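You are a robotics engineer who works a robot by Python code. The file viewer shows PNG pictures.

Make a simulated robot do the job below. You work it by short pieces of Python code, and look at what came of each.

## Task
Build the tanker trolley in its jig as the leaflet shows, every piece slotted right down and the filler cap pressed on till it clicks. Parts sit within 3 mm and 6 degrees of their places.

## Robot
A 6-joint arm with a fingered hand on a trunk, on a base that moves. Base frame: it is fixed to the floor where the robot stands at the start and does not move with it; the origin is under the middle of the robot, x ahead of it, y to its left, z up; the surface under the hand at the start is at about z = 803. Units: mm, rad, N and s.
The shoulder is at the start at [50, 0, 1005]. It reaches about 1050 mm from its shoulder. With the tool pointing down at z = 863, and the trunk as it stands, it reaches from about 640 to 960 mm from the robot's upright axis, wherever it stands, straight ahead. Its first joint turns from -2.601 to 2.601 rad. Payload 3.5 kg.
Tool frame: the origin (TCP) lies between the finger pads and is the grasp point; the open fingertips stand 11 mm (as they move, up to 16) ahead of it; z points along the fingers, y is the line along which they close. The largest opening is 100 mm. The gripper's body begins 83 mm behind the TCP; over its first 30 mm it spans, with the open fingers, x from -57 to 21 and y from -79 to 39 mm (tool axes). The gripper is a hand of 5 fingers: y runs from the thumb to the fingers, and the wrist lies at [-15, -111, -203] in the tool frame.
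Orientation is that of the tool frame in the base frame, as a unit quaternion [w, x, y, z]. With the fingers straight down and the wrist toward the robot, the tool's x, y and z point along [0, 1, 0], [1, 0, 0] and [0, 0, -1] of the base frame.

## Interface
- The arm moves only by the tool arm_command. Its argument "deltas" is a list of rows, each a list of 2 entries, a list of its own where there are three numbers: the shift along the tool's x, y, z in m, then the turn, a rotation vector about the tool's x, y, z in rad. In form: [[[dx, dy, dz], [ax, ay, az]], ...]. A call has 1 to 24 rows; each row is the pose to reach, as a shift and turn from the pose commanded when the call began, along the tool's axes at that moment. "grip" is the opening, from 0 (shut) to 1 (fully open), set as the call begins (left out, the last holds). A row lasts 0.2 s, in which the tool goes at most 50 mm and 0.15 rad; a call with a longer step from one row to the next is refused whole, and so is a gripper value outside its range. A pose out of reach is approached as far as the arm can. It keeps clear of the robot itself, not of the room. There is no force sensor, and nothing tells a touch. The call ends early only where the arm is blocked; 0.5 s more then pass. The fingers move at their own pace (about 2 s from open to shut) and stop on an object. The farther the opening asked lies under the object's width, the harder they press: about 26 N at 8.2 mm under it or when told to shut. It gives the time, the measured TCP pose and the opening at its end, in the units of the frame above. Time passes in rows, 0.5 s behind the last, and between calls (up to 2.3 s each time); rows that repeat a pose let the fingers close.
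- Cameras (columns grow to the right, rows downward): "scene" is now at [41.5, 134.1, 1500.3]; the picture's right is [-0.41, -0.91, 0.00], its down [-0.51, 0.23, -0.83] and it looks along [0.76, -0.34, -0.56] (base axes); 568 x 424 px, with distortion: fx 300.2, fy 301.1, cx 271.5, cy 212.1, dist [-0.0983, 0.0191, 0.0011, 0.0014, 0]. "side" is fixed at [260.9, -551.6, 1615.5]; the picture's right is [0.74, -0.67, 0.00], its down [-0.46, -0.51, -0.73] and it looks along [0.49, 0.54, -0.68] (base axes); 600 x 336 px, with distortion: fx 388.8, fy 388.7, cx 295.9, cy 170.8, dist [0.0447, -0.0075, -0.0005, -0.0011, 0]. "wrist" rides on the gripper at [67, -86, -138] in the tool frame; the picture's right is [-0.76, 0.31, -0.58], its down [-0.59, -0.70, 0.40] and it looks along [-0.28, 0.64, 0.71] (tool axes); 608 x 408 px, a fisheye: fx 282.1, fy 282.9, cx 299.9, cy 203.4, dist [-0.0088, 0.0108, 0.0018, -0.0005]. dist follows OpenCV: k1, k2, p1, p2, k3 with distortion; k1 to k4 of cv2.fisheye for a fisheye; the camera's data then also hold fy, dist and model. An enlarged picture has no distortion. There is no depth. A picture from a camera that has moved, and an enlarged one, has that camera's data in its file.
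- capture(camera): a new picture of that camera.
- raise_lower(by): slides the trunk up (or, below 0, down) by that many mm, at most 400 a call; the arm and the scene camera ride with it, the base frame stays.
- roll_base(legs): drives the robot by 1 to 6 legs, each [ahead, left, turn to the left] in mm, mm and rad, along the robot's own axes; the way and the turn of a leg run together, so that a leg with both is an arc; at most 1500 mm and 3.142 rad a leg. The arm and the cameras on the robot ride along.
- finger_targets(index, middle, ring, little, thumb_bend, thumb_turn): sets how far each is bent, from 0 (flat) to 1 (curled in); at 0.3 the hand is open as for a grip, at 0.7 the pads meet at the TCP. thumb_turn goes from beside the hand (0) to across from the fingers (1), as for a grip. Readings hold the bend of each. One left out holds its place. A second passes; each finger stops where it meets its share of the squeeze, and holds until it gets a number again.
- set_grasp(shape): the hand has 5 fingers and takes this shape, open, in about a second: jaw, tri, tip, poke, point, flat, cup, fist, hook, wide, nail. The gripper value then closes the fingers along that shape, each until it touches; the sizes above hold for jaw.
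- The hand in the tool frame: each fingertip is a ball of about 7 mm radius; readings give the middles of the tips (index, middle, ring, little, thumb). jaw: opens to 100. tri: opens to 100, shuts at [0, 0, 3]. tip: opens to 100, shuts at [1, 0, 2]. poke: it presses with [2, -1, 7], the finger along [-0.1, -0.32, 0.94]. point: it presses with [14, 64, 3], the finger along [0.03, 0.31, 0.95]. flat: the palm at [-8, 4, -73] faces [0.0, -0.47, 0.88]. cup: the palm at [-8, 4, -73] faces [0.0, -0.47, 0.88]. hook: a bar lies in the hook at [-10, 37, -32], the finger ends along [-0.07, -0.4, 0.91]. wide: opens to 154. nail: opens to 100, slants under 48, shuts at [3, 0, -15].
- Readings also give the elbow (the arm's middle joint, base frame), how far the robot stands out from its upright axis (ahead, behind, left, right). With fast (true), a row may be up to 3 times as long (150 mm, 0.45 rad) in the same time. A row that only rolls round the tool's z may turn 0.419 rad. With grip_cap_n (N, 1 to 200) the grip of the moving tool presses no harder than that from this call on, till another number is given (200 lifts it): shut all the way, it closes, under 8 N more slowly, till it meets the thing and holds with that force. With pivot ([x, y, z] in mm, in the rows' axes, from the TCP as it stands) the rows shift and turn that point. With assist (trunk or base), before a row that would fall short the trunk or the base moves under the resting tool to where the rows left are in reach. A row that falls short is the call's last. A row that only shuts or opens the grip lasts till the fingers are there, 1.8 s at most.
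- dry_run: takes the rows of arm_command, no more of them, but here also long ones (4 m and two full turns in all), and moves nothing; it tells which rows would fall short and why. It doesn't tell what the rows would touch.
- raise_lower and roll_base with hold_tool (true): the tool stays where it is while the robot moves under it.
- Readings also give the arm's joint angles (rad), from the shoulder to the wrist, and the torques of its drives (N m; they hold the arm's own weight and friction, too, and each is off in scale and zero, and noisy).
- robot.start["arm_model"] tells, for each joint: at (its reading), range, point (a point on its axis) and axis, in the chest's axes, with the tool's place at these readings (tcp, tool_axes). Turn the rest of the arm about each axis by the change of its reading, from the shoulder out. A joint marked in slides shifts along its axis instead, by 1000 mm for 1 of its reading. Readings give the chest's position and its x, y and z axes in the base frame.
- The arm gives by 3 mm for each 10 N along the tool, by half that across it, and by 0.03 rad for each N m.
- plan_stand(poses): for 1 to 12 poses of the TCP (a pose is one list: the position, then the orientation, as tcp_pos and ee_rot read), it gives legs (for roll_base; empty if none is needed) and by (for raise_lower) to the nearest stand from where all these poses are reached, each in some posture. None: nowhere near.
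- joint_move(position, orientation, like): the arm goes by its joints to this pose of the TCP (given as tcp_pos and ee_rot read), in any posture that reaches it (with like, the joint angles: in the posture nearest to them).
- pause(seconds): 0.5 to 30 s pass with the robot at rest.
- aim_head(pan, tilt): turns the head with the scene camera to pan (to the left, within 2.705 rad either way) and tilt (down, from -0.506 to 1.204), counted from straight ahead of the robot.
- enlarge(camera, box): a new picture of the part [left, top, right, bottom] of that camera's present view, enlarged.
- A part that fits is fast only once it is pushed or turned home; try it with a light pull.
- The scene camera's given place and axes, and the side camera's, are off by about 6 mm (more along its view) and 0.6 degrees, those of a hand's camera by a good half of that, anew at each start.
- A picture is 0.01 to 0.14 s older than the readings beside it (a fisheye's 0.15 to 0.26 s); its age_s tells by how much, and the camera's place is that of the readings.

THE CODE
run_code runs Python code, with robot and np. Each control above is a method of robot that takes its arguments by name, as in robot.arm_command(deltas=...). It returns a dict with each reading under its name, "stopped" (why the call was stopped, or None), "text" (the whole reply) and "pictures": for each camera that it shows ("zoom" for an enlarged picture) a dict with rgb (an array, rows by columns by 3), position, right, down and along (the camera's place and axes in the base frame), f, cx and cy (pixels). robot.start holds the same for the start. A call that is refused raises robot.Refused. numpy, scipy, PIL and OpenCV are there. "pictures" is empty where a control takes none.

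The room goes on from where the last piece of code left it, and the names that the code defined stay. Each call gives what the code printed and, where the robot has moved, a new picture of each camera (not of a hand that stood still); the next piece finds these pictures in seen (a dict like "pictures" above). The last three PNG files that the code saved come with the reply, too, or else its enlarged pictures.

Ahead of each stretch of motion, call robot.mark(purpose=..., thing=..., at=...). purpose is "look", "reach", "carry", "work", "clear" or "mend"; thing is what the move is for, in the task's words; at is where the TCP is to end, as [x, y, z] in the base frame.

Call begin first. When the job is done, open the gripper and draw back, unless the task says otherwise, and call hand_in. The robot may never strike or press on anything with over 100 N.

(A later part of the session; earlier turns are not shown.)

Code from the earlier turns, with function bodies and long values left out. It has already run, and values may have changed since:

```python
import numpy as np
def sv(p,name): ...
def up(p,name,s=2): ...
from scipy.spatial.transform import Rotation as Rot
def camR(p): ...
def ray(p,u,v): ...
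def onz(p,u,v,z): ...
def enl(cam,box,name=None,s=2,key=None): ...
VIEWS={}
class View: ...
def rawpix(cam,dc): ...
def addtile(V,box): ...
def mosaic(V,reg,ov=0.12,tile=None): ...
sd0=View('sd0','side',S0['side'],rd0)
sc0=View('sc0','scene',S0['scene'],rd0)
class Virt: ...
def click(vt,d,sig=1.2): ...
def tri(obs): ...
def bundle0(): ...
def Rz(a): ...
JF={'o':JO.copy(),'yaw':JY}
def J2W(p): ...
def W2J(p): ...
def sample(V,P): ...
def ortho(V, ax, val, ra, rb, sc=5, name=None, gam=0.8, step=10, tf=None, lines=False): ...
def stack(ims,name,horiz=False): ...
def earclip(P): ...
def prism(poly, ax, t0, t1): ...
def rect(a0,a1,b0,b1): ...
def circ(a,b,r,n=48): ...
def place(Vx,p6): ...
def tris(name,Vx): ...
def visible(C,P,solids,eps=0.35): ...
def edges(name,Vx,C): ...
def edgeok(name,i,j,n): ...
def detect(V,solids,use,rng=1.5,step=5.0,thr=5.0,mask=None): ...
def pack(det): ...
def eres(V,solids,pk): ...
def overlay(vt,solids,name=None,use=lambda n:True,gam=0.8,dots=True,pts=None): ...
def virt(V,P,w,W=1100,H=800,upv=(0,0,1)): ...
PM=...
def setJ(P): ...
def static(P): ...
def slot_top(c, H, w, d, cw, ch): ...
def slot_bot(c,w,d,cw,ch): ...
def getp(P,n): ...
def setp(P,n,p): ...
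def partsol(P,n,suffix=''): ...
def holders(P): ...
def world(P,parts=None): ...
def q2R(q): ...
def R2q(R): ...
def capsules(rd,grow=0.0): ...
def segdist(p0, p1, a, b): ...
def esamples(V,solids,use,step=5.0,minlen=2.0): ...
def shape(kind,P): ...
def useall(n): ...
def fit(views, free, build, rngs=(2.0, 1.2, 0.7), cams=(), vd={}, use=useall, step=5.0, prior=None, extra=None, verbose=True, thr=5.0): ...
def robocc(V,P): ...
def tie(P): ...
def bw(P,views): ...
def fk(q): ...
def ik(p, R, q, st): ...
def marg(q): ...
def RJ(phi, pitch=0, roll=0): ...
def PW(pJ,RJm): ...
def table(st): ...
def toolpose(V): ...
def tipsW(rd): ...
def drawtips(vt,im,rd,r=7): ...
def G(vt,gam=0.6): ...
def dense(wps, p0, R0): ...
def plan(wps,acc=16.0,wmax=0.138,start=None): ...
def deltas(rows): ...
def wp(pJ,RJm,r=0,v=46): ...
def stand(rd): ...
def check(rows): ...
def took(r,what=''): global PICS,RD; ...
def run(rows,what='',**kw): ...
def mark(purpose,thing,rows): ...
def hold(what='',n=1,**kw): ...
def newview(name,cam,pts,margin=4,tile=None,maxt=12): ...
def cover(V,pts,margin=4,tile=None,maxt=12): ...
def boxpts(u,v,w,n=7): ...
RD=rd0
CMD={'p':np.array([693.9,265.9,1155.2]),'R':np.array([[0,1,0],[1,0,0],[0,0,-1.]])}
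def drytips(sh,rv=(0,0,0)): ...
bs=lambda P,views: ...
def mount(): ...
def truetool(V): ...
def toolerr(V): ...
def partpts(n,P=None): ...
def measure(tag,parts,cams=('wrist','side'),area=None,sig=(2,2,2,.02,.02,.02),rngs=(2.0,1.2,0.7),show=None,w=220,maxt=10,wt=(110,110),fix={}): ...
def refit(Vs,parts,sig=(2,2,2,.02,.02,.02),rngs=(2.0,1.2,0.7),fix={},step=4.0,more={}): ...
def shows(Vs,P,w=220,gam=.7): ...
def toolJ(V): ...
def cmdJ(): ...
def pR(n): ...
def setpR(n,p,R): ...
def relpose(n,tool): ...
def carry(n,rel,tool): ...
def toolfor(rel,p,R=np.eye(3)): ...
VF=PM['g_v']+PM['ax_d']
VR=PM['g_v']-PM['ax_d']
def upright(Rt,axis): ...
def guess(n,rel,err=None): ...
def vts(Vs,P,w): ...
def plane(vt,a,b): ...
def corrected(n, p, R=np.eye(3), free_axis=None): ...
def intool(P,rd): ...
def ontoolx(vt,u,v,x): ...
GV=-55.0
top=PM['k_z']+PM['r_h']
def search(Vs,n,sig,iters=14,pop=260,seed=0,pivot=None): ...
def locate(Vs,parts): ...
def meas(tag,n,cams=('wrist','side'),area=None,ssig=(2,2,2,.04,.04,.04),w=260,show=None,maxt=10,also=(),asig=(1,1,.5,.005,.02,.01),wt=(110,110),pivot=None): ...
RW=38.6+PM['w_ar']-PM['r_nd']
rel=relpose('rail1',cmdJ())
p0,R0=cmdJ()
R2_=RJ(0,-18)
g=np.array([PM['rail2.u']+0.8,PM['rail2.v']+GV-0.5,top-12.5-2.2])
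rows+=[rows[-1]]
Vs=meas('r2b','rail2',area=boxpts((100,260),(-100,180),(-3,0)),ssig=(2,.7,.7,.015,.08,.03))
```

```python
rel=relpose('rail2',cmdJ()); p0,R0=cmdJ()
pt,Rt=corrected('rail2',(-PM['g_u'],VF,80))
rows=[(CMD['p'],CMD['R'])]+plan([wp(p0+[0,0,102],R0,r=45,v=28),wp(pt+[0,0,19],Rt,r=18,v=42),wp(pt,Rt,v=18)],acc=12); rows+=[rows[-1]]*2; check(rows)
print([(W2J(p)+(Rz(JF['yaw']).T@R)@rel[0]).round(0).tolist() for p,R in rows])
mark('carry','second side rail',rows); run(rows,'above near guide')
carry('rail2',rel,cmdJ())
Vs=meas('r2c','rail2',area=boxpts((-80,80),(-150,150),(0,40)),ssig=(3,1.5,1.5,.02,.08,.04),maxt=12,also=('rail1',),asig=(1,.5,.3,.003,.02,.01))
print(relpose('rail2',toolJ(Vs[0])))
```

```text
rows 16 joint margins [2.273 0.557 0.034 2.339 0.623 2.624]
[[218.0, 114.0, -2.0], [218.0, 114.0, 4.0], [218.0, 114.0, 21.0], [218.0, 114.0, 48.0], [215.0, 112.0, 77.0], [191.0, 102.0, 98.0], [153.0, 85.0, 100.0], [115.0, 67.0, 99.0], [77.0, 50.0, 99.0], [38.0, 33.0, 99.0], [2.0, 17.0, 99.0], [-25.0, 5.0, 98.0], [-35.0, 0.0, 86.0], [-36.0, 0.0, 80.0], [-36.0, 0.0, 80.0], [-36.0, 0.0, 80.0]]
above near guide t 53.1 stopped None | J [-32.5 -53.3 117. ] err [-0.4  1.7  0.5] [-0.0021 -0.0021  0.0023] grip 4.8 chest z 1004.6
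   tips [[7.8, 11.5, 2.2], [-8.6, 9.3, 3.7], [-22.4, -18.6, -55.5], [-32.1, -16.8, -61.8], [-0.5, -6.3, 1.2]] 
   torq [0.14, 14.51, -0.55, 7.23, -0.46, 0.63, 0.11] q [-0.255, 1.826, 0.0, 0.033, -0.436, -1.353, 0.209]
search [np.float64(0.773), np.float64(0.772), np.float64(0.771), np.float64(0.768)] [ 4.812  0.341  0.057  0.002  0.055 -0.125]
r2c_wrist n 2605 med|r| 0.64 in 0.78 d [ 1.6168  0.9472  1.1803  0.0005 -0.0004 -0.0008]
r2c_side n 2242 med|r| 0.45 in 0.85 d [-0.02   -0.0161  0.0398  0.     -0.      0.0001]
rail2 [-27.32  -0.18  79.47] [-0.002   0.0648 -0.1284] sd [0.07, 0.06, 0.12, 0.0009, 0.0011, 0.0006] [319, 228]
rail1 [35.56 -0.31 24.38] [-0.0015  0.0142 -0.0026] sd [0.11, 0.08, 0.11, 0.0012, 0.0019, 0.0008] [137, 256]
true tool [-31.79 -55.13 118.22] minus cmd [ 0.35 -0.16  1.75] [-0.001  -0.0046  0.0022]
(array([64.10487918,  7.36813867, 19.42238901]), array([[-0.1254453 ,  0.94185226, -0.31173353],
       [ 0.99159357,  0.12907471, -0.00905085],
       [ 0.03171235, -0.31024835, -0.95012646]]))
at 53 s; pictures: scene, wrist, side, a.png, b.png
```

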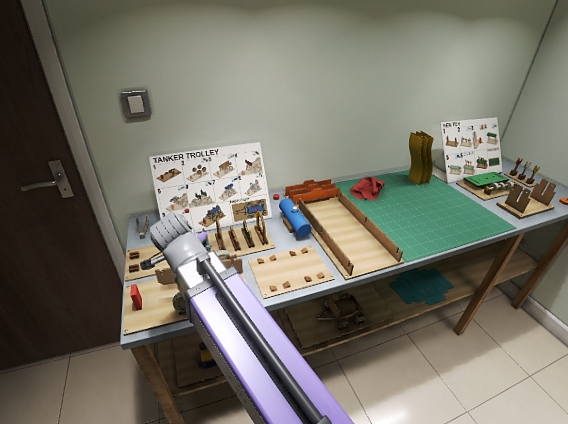

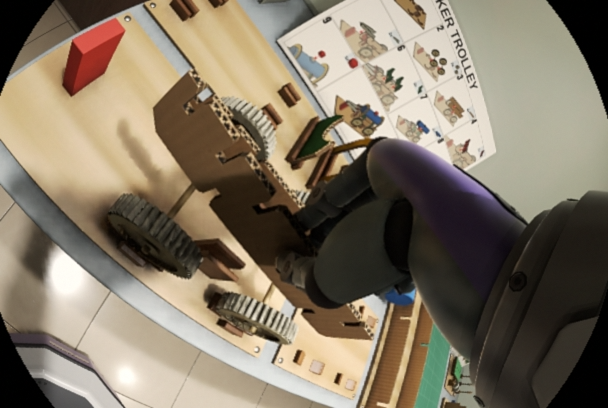

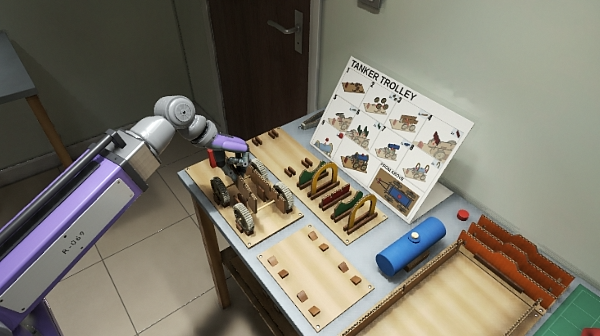

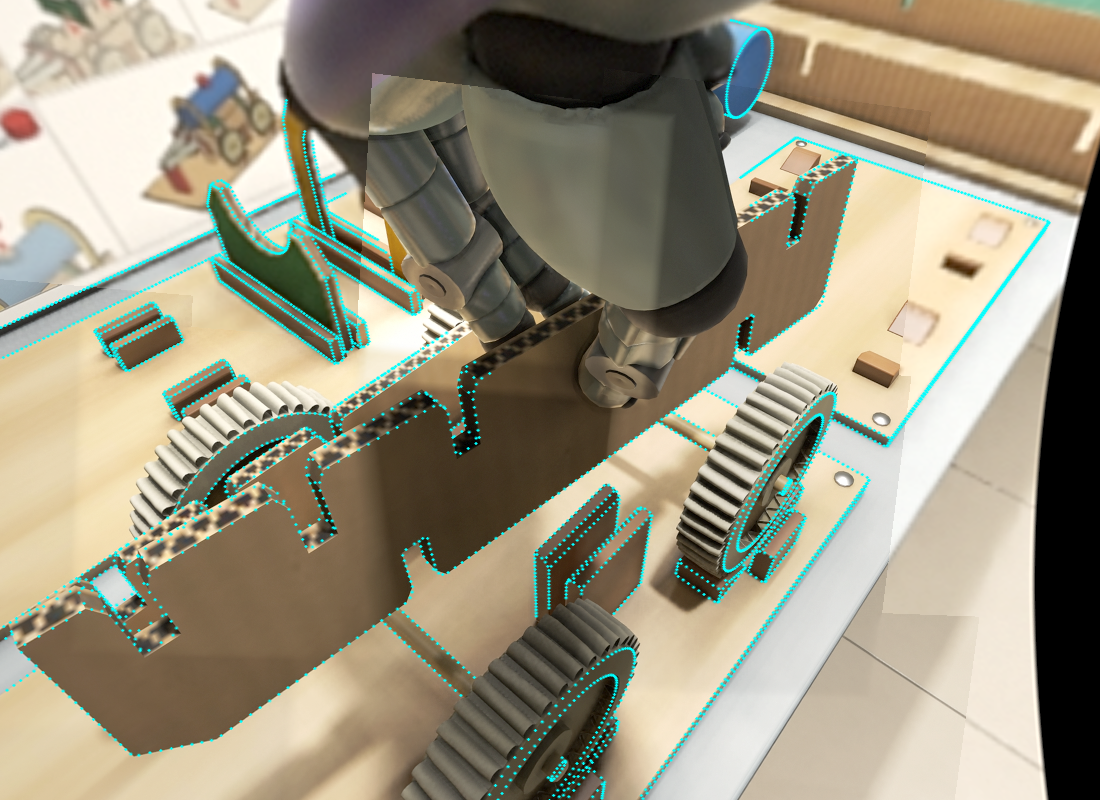

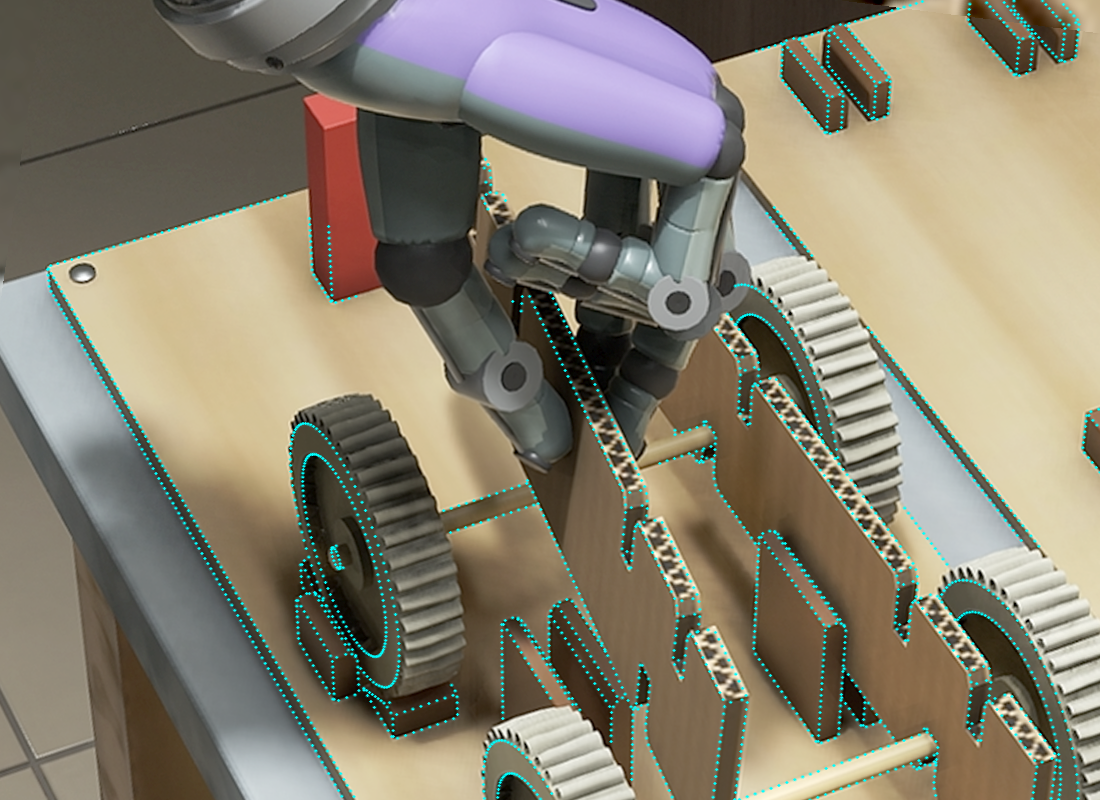

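```python
rel=relpose('rail2',cmdJ())
p1,R1=corrected('rail2',(-PM['g_u'],VF,76)); p2,R2=corrected('rail2',(-PM['g_u'],VF,45.5)); p3,R3=corrected('rail2',(-PM['g_u'],VF,22.5))
rows=plan([wp(p1,R1,r=2,v=10),wp(p2,R2,v=12),wp(p3,R3,v=12)],acc=8,wmax=0.06); check(rows); print(robot.dry_run(deltas=deltas(rows))['text'])
```

```text
rows 12 joint margins [ 2.312  0.585 -0.004  2.427  0.653  2.792]
would fall short: row 10, 11, 12 (row 10: joint 3 at its end (1 is at the shoulder); short by 12.0 mm and 0.0 rad; the last pose is in reach with the trunk moved by -50.0 mm; with assist the robot looks for a place from which the rows are in reach)
fingertips at the last pose, as now bent (base frame): [[631.0, 77.0, 865.0], [629.0, 61.0, 869.0], [601.0, 64.0, 930.0], [604.0, 58.0, 940.0], [613.0, 69.0, 869.0]]
at 53 s; pictures: scene, wrist, side
```

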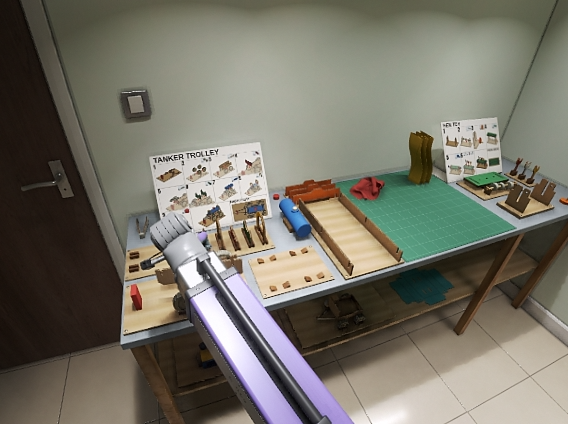

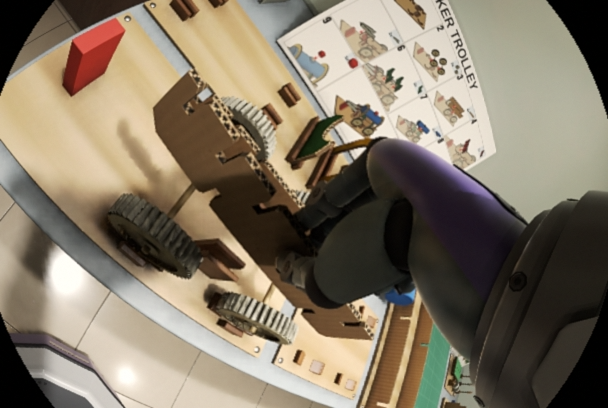

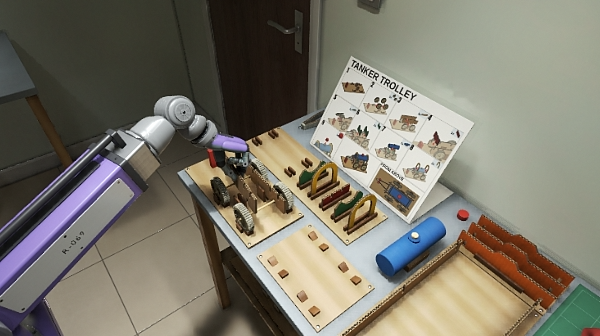

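```python
def resync():
    # the commanded pose, from where a dry run puts the fingertips
    tp=np.array(RD['fingertips']); A=np.array([drytips([k*1e-4]*3)-CMD['R']@np.array([k*.1]*3) for k in range(0,10,2)]).mean(0)+0.05
    p=(A-tp@CMD['R'].T).mean(0); L=1.0
    ax=[(drytips(np.eye(3)[i]*L)-drytips(-np.eye(3)[i]*L)).mean(0) for i in range(3)]
    R=np.array(ax).T/2000; U,_,Vt=np.linalg.svd(R); R=U@Vt
    print('resync shift',(p-CMD['p']).round(2),Rot.from_matrix(R@CMD['R'].T).as_rotvec().round(4)); return p,R
try: print(resync())
except Exception as e: print('ERR',e)
mark('carry','second side rail',CMD['p'])
took(robot.raise_lower(by=-70,hold_tool=True),'trunk down')
try: ps,Rs=resync()
except Exception as e: print('ERR',e)
```

```text
resync shift [ 0.12  0.1  -0.59] [-0.0002  0.0004 -0.    ]
(array([622.87145928,  69.59808956, 927.72288487]), array([[ 0.05341471,  0.99357697, -0.0997581 ],
       [ 0.94991772, -0.08136146, -0.3017228 ],
       [-0.30790129, -0.07864555, -0.94816226]]))
trunk down t 54.8 stopped None | J [-32.6 -54.5 117.3] err [-0.5  0.5  0.8] [-0.0005 -0.003   0.0053] grip 4.8 chest z 934.0
   tips [[7.8, 11.5, 2.2], [-9.8, 8.9, 4.8], [-22.4, -18.6, -55.5], [-32.1, -16.8, -61.8], [-1.3, -5.8, 2.2]] 
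   torq [0.16, 14.76, -0.35, 10.19, -0.42, 0.72, 0.12] q [-0.255, 1.957, 0.0, 0.056, -0.426, -1.471, 0.154]
resync shift [-0.12  0.21  0.  ] [-0.0002  0.0004 -0.0001]
at 55 s; pictures: scene, wrist, side
```

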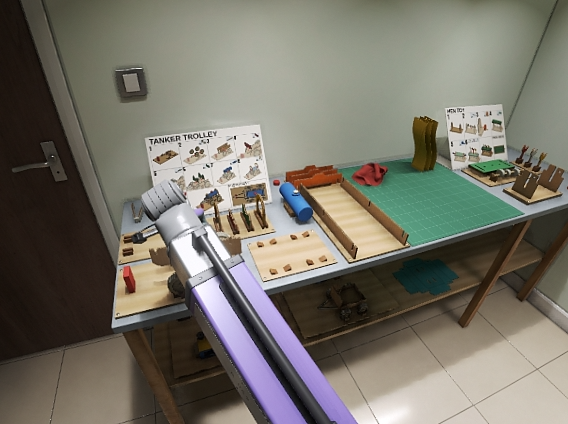

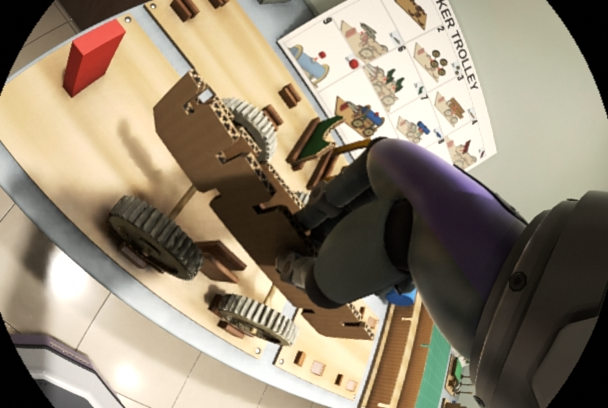

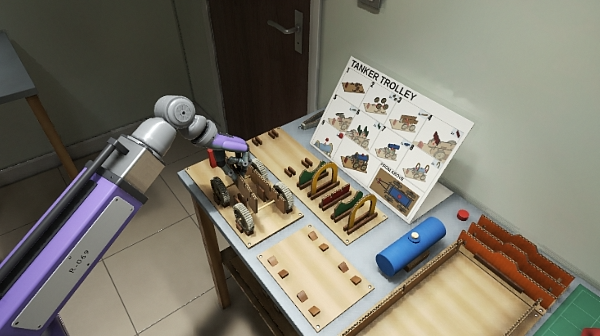

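```python
rows=plan([wp(p1,R1,r=3,v=10),wp(p2,R2,v=12)],acc=8,wmax=0.06); rows+=[rows[-1]]*2; check(rows)
mark('carry','second side rail',rows); run(rows,'mouth near guide')
carry('rail2',rel,cmdJ())
Vs=meas('r2d','rail2',area=boxpts((-80,80),(-150,150),(0,40)),ssig=(2,1,1,.01,.03,.03),maxt=12,show=J2W((-35,-50,50)),w=240)
print(relpose('rail2',toolJ(Vs[0])))
```

```text
rows 12 joint margins [2.312 0.457 0.018 2.435 0.537 2.846]
mouth near guide t 57.3 stopped None | J [-35.2 -54.6  82.6] err [0.6 0.4 0.3] [-0.0016 -0.0034  0.0004] grip 4.2 chest z 934.0
   tips [[8.5, 10.5, 2.4], [-7.4, 9.6, 3.6], [-22.4, -18.6, -55.5], [-32.1, -16.8, -61.8], [-0.6, -5.5, 2.8]] 
   torq [0.34, 14.96, -0.45, 9.21, -0.25, 0.7, 0.08] q [-0.243, 1.897, 0.0, 0.017, -0.382, -1.307, 0.073]
search [np.float64(0.748), np.float64(0.748), np.float64(0.748), np.float64(0.746)] [ 0.556  0.682 -0.359  0.007 -0.004  0.02 ]
r2d_wrist n 2494 med|r| 0.58 in 0.78 d [ 1.79   -1.6447  0.0618 -0.0014  0.0005 -0.0006]
r2d_side n 2146 med|r| 0.43 in 0.85 d [ 0.0048 -0.0408  0.0592  0.     -0.      0.0001]
rail2 [-36.32   1.21  45.89] [0.0064 0.0058 0.023 ] sd [0.09, 0.05, 0.12, 0.0009, 0.0013, 0.0006] [279, 209]
true tool [-34.33 -54.09  84.26] minus cmd [1.54 0.96 2.03] [-0.002  -0.0027  0.0006]
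(array([64.32940678,  5.50984089, 19.14876046]), array([[-0.10112937,  0.94214883, -0.3195754 ],
       [ 0.99448919,  0.10465804, -0.00616009],
       [ 0.02764242, -0.31843725, -0.94754083]]))
at 57 s; pictures: scene, wrist, side, a.png, b.png
```

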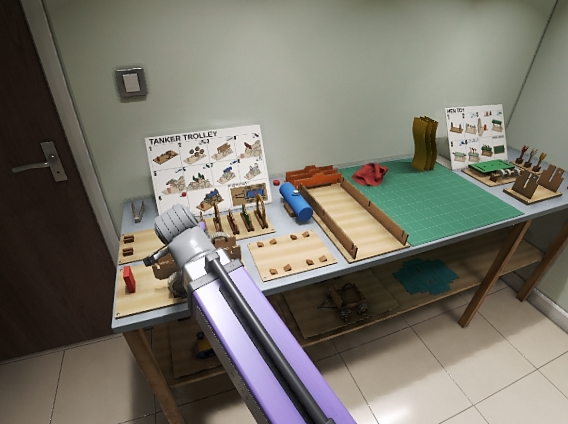

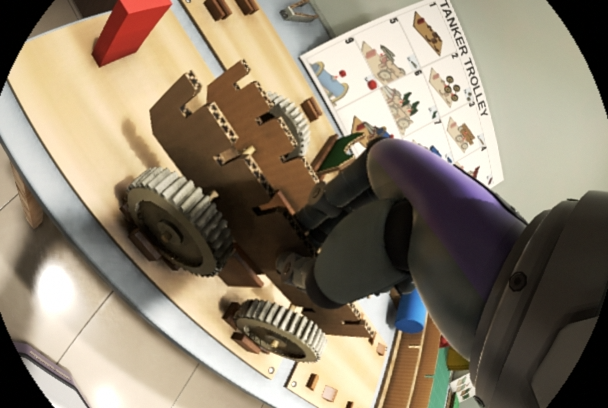

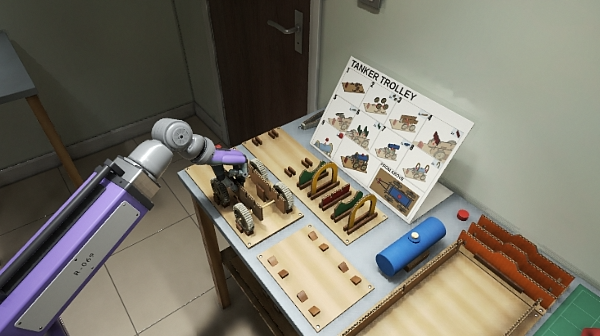

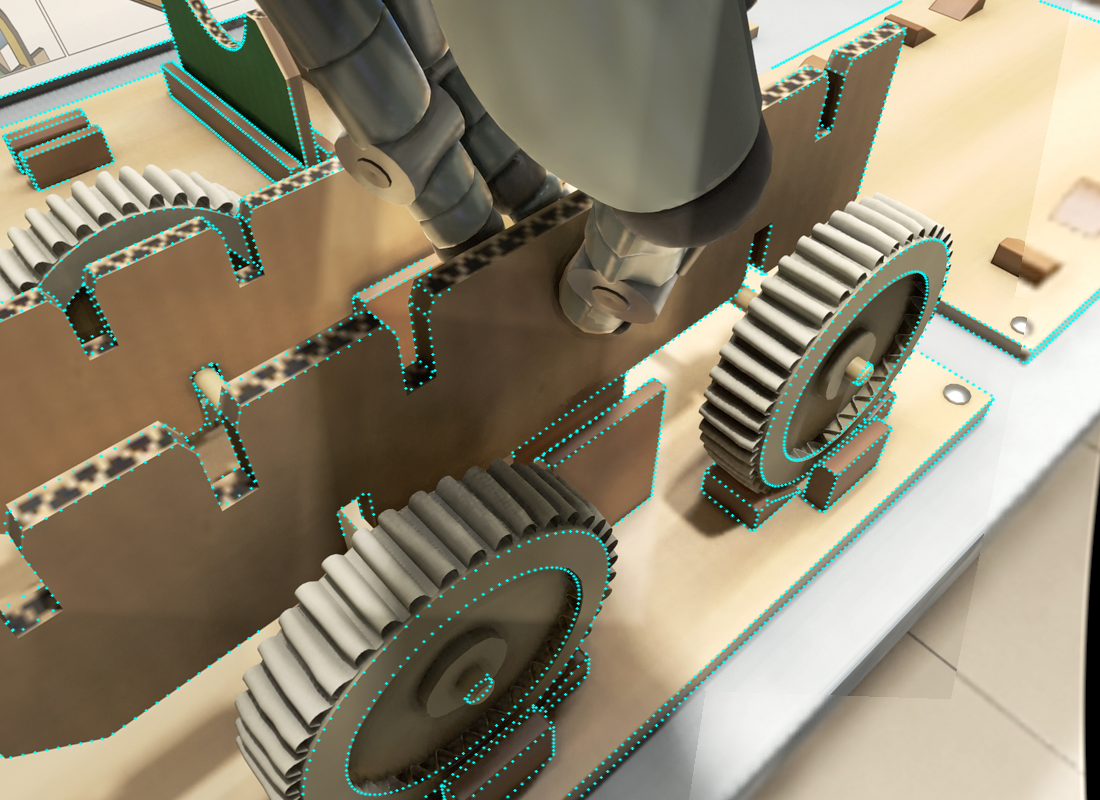

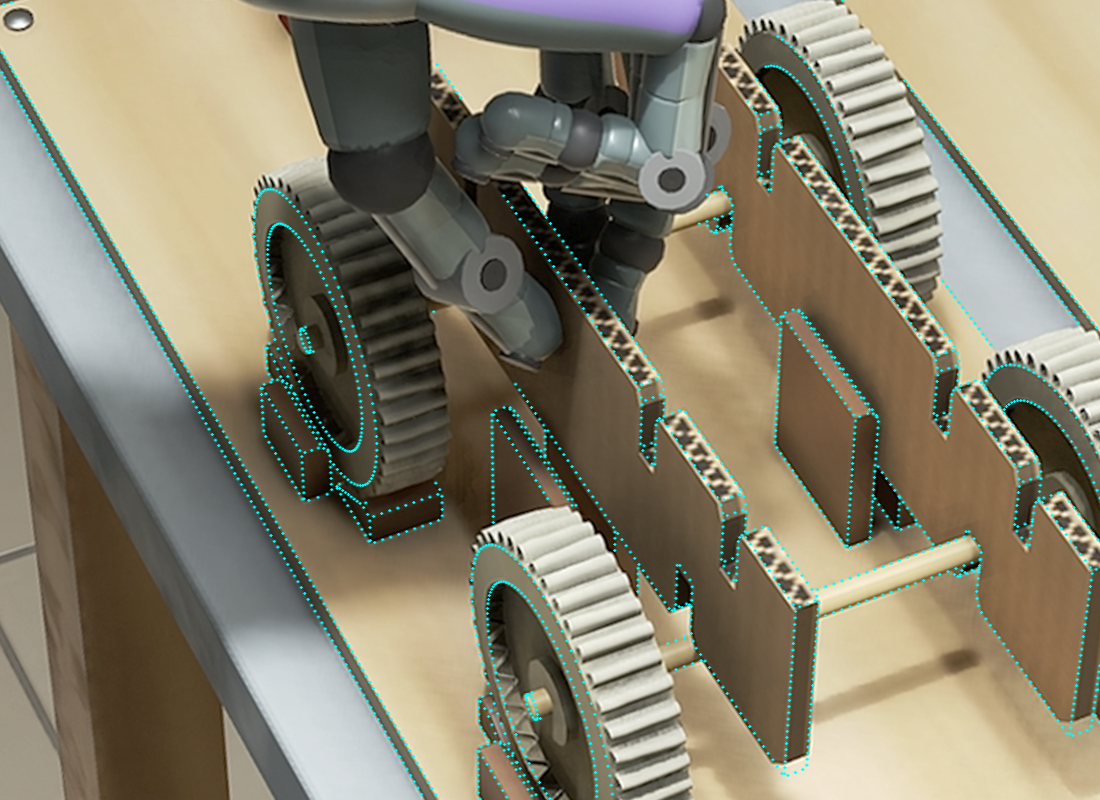

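```python
rel=relpose('rail2',cmdJ())
p1,R1=corrected('rail2',(-PM['g_u'],VF-0.1,43.5)); p2,R2=corrected('rail2',(-PM['g_u'],VF-0.1,RW+1.2))
rows=plan([wp(p1,R1,r=1,v=2.5),wp(p2,R2,v=6)],acc=4,wmax=0.03); rows+=[rows[-1]]*2; check(rows)
mark('carry','second side rail',rows); run(rows,'rail2 down')
carry('rail2',rel,cmdJ())
Vs=meas('r2e','rail2',area=boxpts((-80,80),(-150,150),(0,40)),ssig=(1.5,1,1.5,.01,.02,.02),maxt=12,show=J2W((-35,-50,50)),w=240,also=('rail1',),asig=(1,.5,.3,.003,.02,.01))
print(relpose('rail2',toolJ(Vs[0])))
```

```text
rows 11 joint margins [2.317 0.514 0.011 2.451 0.696 2.882]
rail2 down t 59.6 stopped None | J [-36.8 -56.   62. ] err [-0.  -0.1  0.1] [-0.0033 -0.0051  0.0001] grip 4.2 chest z 934.0
   tips [[8.5, 12.0, 2.8], [-7.4, 9.6, 3.6], [-22.4, -18.6, -55.5], [-32.1, -16.8, -61.8], [-0.6, -5.5, 2.8]] 
   torq [0.37, 14.43, -0.52, 8.21, -0.31, 0.76, 0.06] q [-0.248, 1.857, 0.0, 0.01, -0.408, -1.276, 0.117]
search [np.float64(0.752), np.float64(0.752), np.float64(0.752), np.float64(0.751)] [ 0.393 -0.301 -0.315  0.007 -0.006 -0.028]
r2e_wrist n 2502 med|r| 0.63 in 0.77 d [ 2.0883 -0.2413 -0.706  -0.0022 -0.0007 -0.0019]
r2e_side n 2042 med|r| 0.45 in 0.87 d [-0.0023 -0.0226  0.0593  0.     -0.      0.0001]
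rail2 [-34.34  -0.18  25.16] [ 0.0049  0.0071 -0.0269] sd [0.1, 0.06, 0.12, 0.001, 0.0019, 0.0007] [217, 176]
rail1 [35.5  -0.39 24.17] [-0.0033  0.0143 -0.0022] sd [0.1, 0.06, 0.08, 0.001, 0.0017, 0.0008] [208, 240]
true tool [-35.31 -55.67  63.76] minus cmd [1.47 0.32 1.86] [-0.0003 -0.0043  0.0002]
(array([64.49447491,  6.91546018, 19.04887911]), array([[-0.12327936,  0.93819212, -0.32341576],
       [ 0.9913827 ,  0.13098119,  0.00206701],
       [ 0.04430063, -0.32037397, -0.94625471]]))
at 60 s; pictures: scene, wrist, side, a.png, b.png
```

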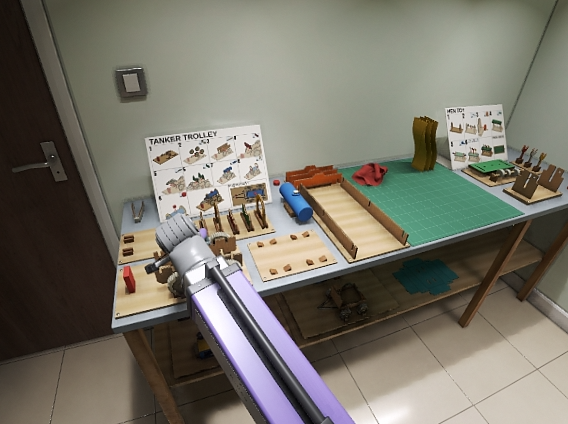

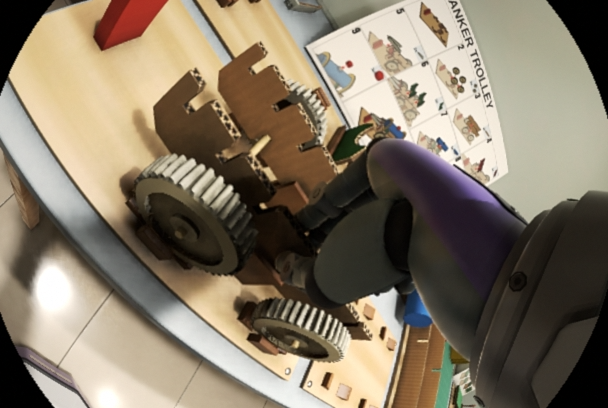

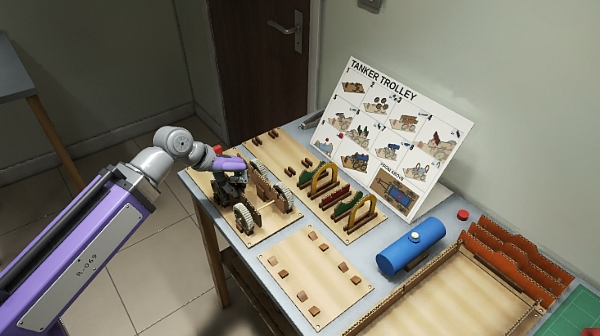

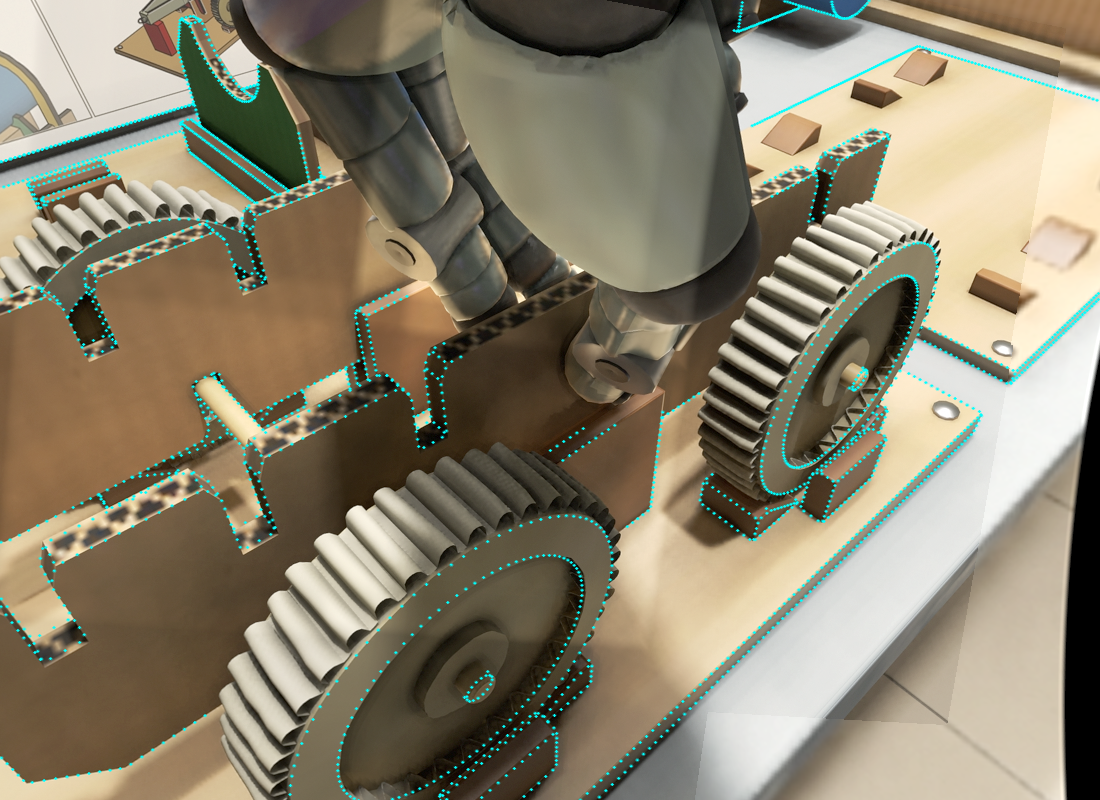

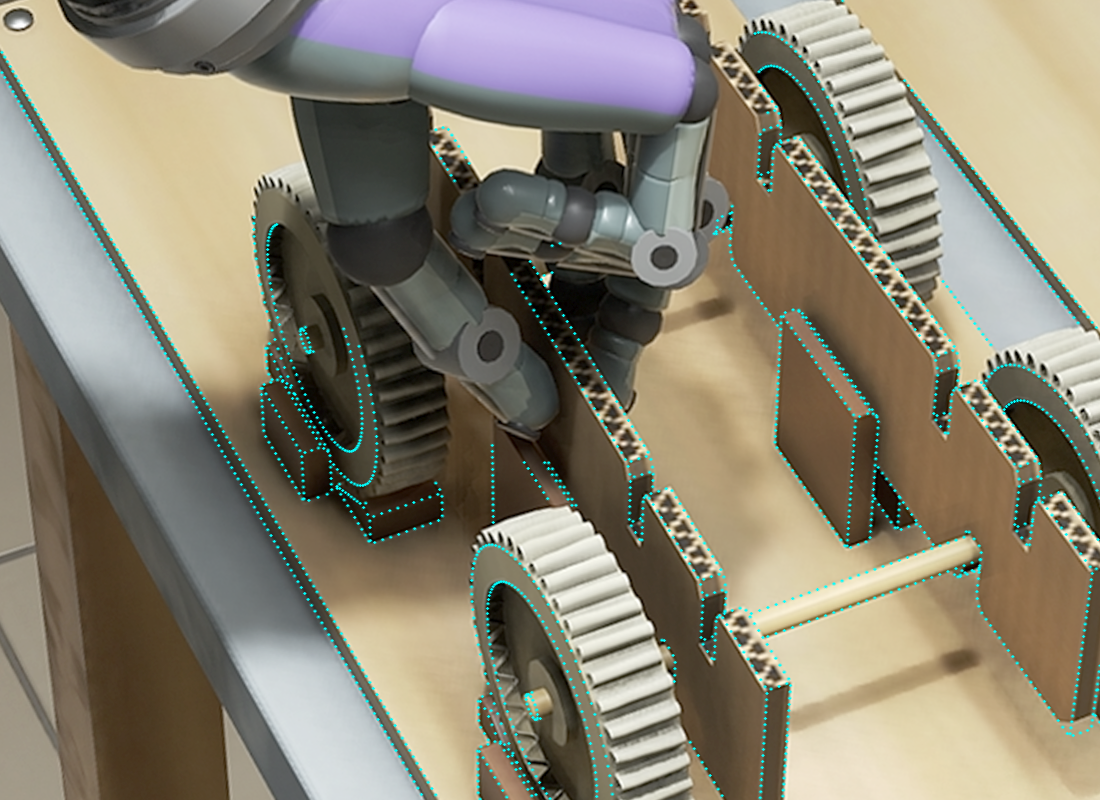

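```python
rel=relpose('rail2',cmdJ())
Rg=Rot.from_rotvec([0,0,-0.003]).as_matrix()
p1,R1=corrected('rail2',(-PM['g_u']+0.15,VF-0.2,RW+0.9),Rg); p2,R2=corrected('rail2',(-PM['g_u']+0.15,VF-0.2,RW-0.5),Rg)
rows=plan([wp(p1,R1,v=2),wp(p2,R2,v=1.0)],acc=4,wmax=0.012); rows+=[rows[-1]]*2; check(rows)
mark('carry','second side rail',rows); run(rows,'rail2 seat')
carry('rail2',rel,cmdJ())
Vs=meas('r2f','rail2',area=boxpts((-80,80),(-150,150),(0,40)),ssig=(1.5,1,1.5,.01,.02,.02),maxt=12,show=J2W((-35,-50,50)),w=240)
print(relpose('rail2',toolJ(Vs[0])))
```

```text
rows 14 joint margins [2.317 0.555 0.008 2.451 0.729 2.882]
rail2 seat t 62.5 stopped None | J [-37.2 -56.5  60.4] err [-0.2 -0.7 -0.1] [-0.0025 -0.0011  0.0039] grip 4.8 chest z 934.1
   tips [[8.5, 12.0, 2.8], [-11.1, 7.8, 3.3], [-22.4, -18.6, -55.5], [-32.1, -16.8, -61.8], [-0.7, -5.8, 3.1]] 
   torq [0.84, 14.24, -0.49, 8.07, -0.46, 0.68, 0.05] q [-0.246, 1.855, 0.0, 0.007, -0.398, -1.258, 0.089]
search [np.float64(0.752), np.float64(0.752), np.float64(0.751), np.float64(0.751)] [-0.37  -0.811  0.637  0.004 -0.018 -0.007]
r2f_wrist n 2036 med|r| 0.66 in 0.7 d [ 1.9065 -0.4322  0.4096 -0.001  -0.0025 -0.0014]
r2f_side n 2047 med|r| 0.56 in 0.85 d [-0.0278 -0.0254  0.0548  0.     -0.      0.    ]
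rail2 [-34.95  -1.16  24.36] [ 0.0008 -0.0161 -0.0114] sd [0.1, 0.06, 0.12, 0.001, 0.0018, 0.0007] [218, 182]
true tool [-35.8  -55.42  62.33] minus cmd [1.15 0.33 1.83] [-0.0002 -0.0041  0.0032]
(array([63.07441896,  7.87085381, 18.58050723]), array([[-0.13926425,  0.93643425, -0.3220192 ],
       [ 0.98971651,  0.14234878, -0.01407324],
       [ 0.03266038, -0.32066762, -0.94662853]]))
at 63 s; pictures: scene, wrist, side, a.png, b.png
```

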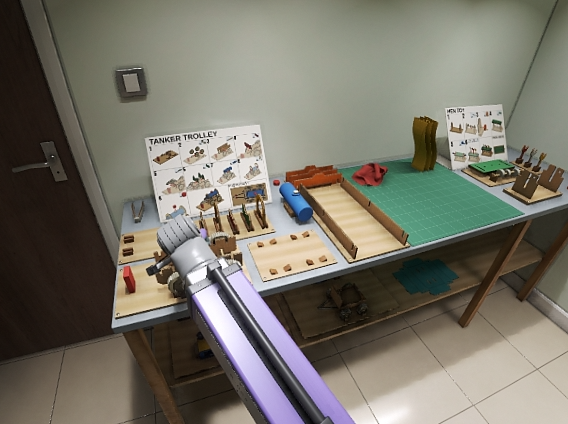

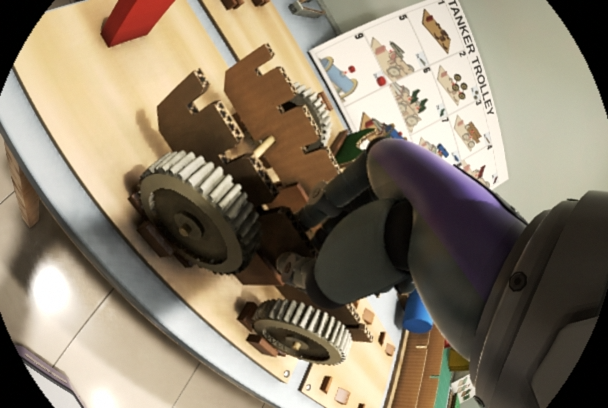

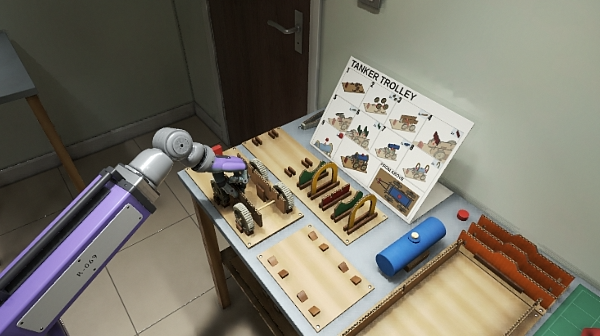

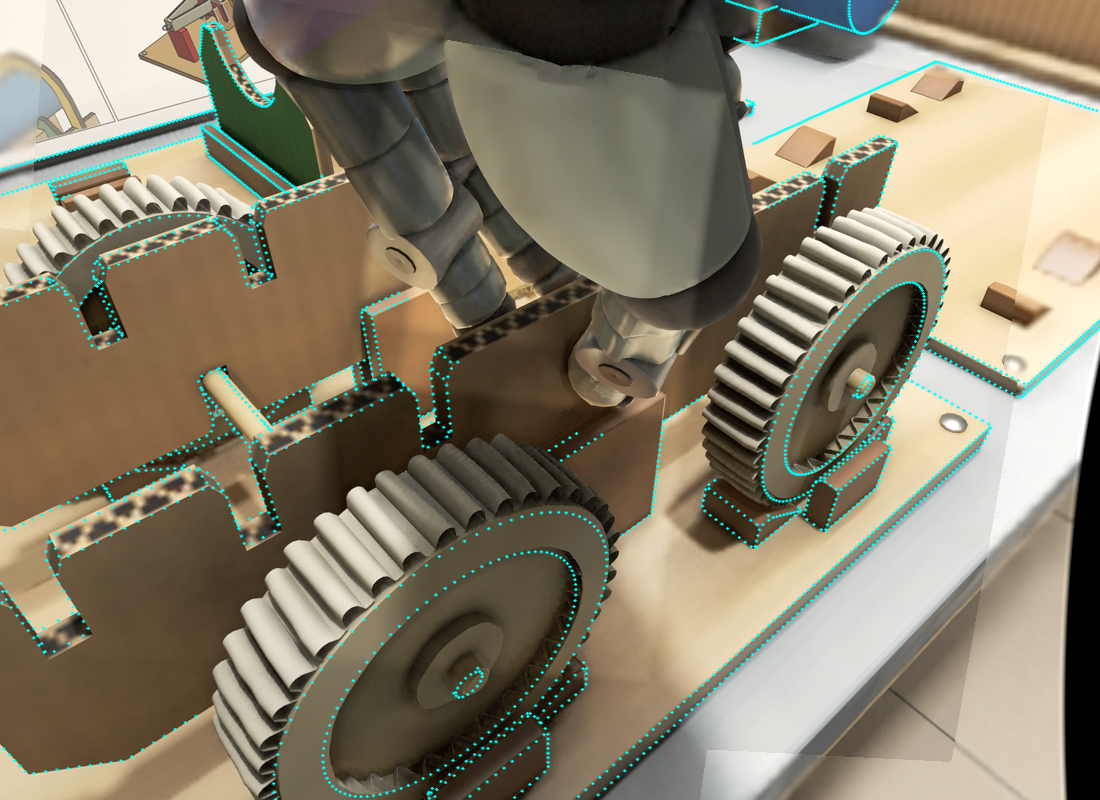

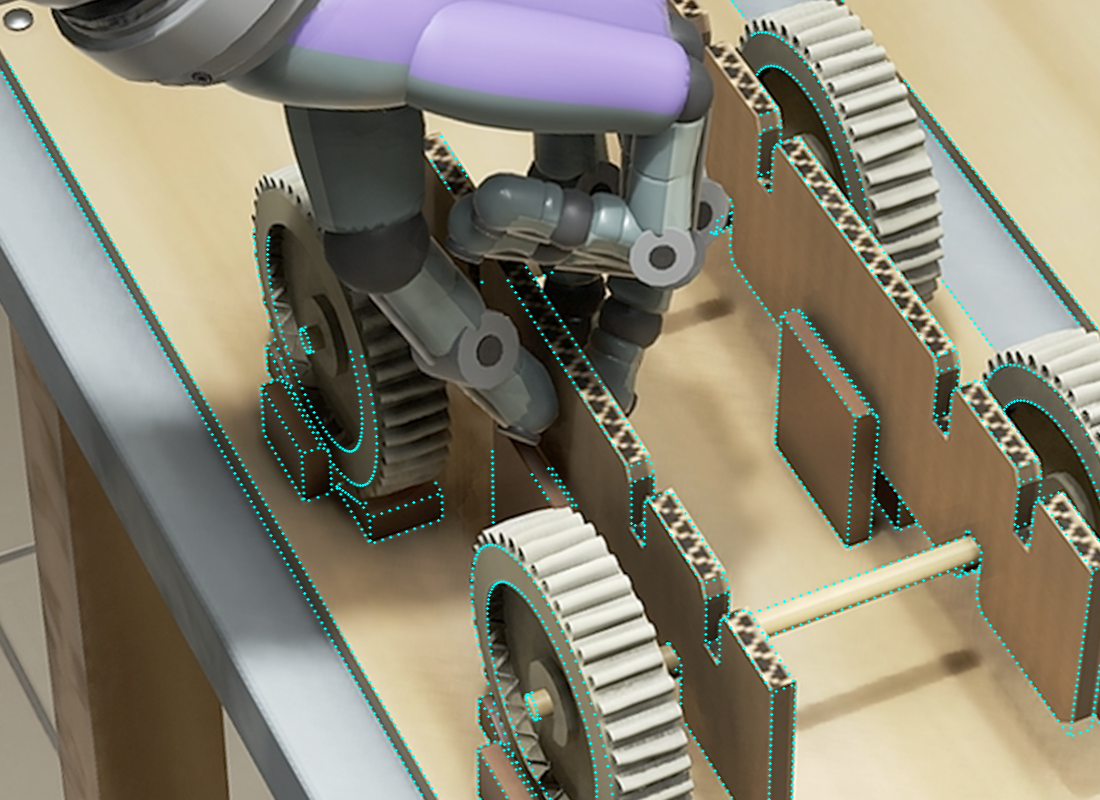

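```python
Vp=VIEWS['p2b_side']; tp_=virt(Vp,J2W((0,VR,40)),230); print('mid PIP at 0.26',ontoolx(tp_,648,489,-17.5),'ring PIP',ontoolx(tp_,500,487,-34),'MCP mid',ontoolx(tp_,627,303,-9),'MCP idx',ontoolx(tp_,686,233,9))
Vp=VIEWS['r1a_side']; tp_=virt(Vp,Vp.cmd[0],260); print('thumb IP',ontoolx(tp_,449,410,-9),'MCP',ontoolx(tp_,389,298,0),'little PIP',ontoolx(tp_,710,352,-51))
Vp=VIEWS['r1a_wrist']; tp_=virt(Vp,Vp.cmd[0],260); print('thumb IP',ontoolx(tp_,622,485,9.5),'idx PIP',ontoolx(tp_,402,257,18))
print('idx PIP tri',intool(tri([(VIEWS['r1a_wrist'],tp_.dirs(622,485)),(VIEWS['r1a_side'],virt(VIEWS['r1a_side'],Vp.cmd[0],260).dirs(449,410))]),Vp.rd))
# the other kit's wall beside the tank
vA=virt(sd0,J2W([260,-432,30]),330); vB=virt(sc0,J2W([250,-432,30]),260); vA.save('a.png',gam=.7); vB.save('b.png',gam=.7)
def tb(st,keys,q=None):
    q=ik(*PW((0,0,200),RJ(0)),np.array(RD['joint angles']),st); out=[]
    for n,p,ph,pi in keys:
        q=ik(*PW(p,RJ(ph/2,pi)),q,st); q=ik(*PW(p,RJ(ph,pi)),q,st); m=marg(q); out.append((n,round(m[1],2),round(m[3]*1000),round(m[5],2)))
    return out
for x in tb((0,0,0,934),[('cross',(189,-188,26),90,-20),('up',(189,-188,140),90,-20),('crossP',(0,50,78),90,-20),('crossPup',(0,50,140),90,-20),('cross',(189,-188,26),90,-12),('crossP',(0,50,78),90,-12)]): print(x)
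```

```text
mid PIP at 0.26 [-17.5  41.9 -35.6] ring PIP [-34.   15.1 -28.5] MCP mid [ -9.   31.6 -78.7] MCP idx [  9.   30.4 -83. ]
thumb IP [ -9.  -34.9 -20.3] MCP [ -0.  -44.7 -51.5] little PIP [-51.    8.4 -47. ]
thumb IP [  9.5 -36.6 -17.3] idx PIP [ 18.   29.1 -32.7]
idx PIP tri [  3.88896721 -29.37691217  -6.76333213]
('cross', np.float64(0.71), 62, np.float64(0.5))
('up', np.float64(0.56), 39, np.float64(0.39))
('crossP', np.float64(0.57), 94, np.float64(0.61))
('crossPup', np.float64(0.47), 114, np.float64(0.53))
('cross', np.float64(0.7), 34, np.float64(0.39))
('crossP', np.float64(0.57), 122, np.float64(0.5))
at 63 s; pictures: a.png, b.png
```

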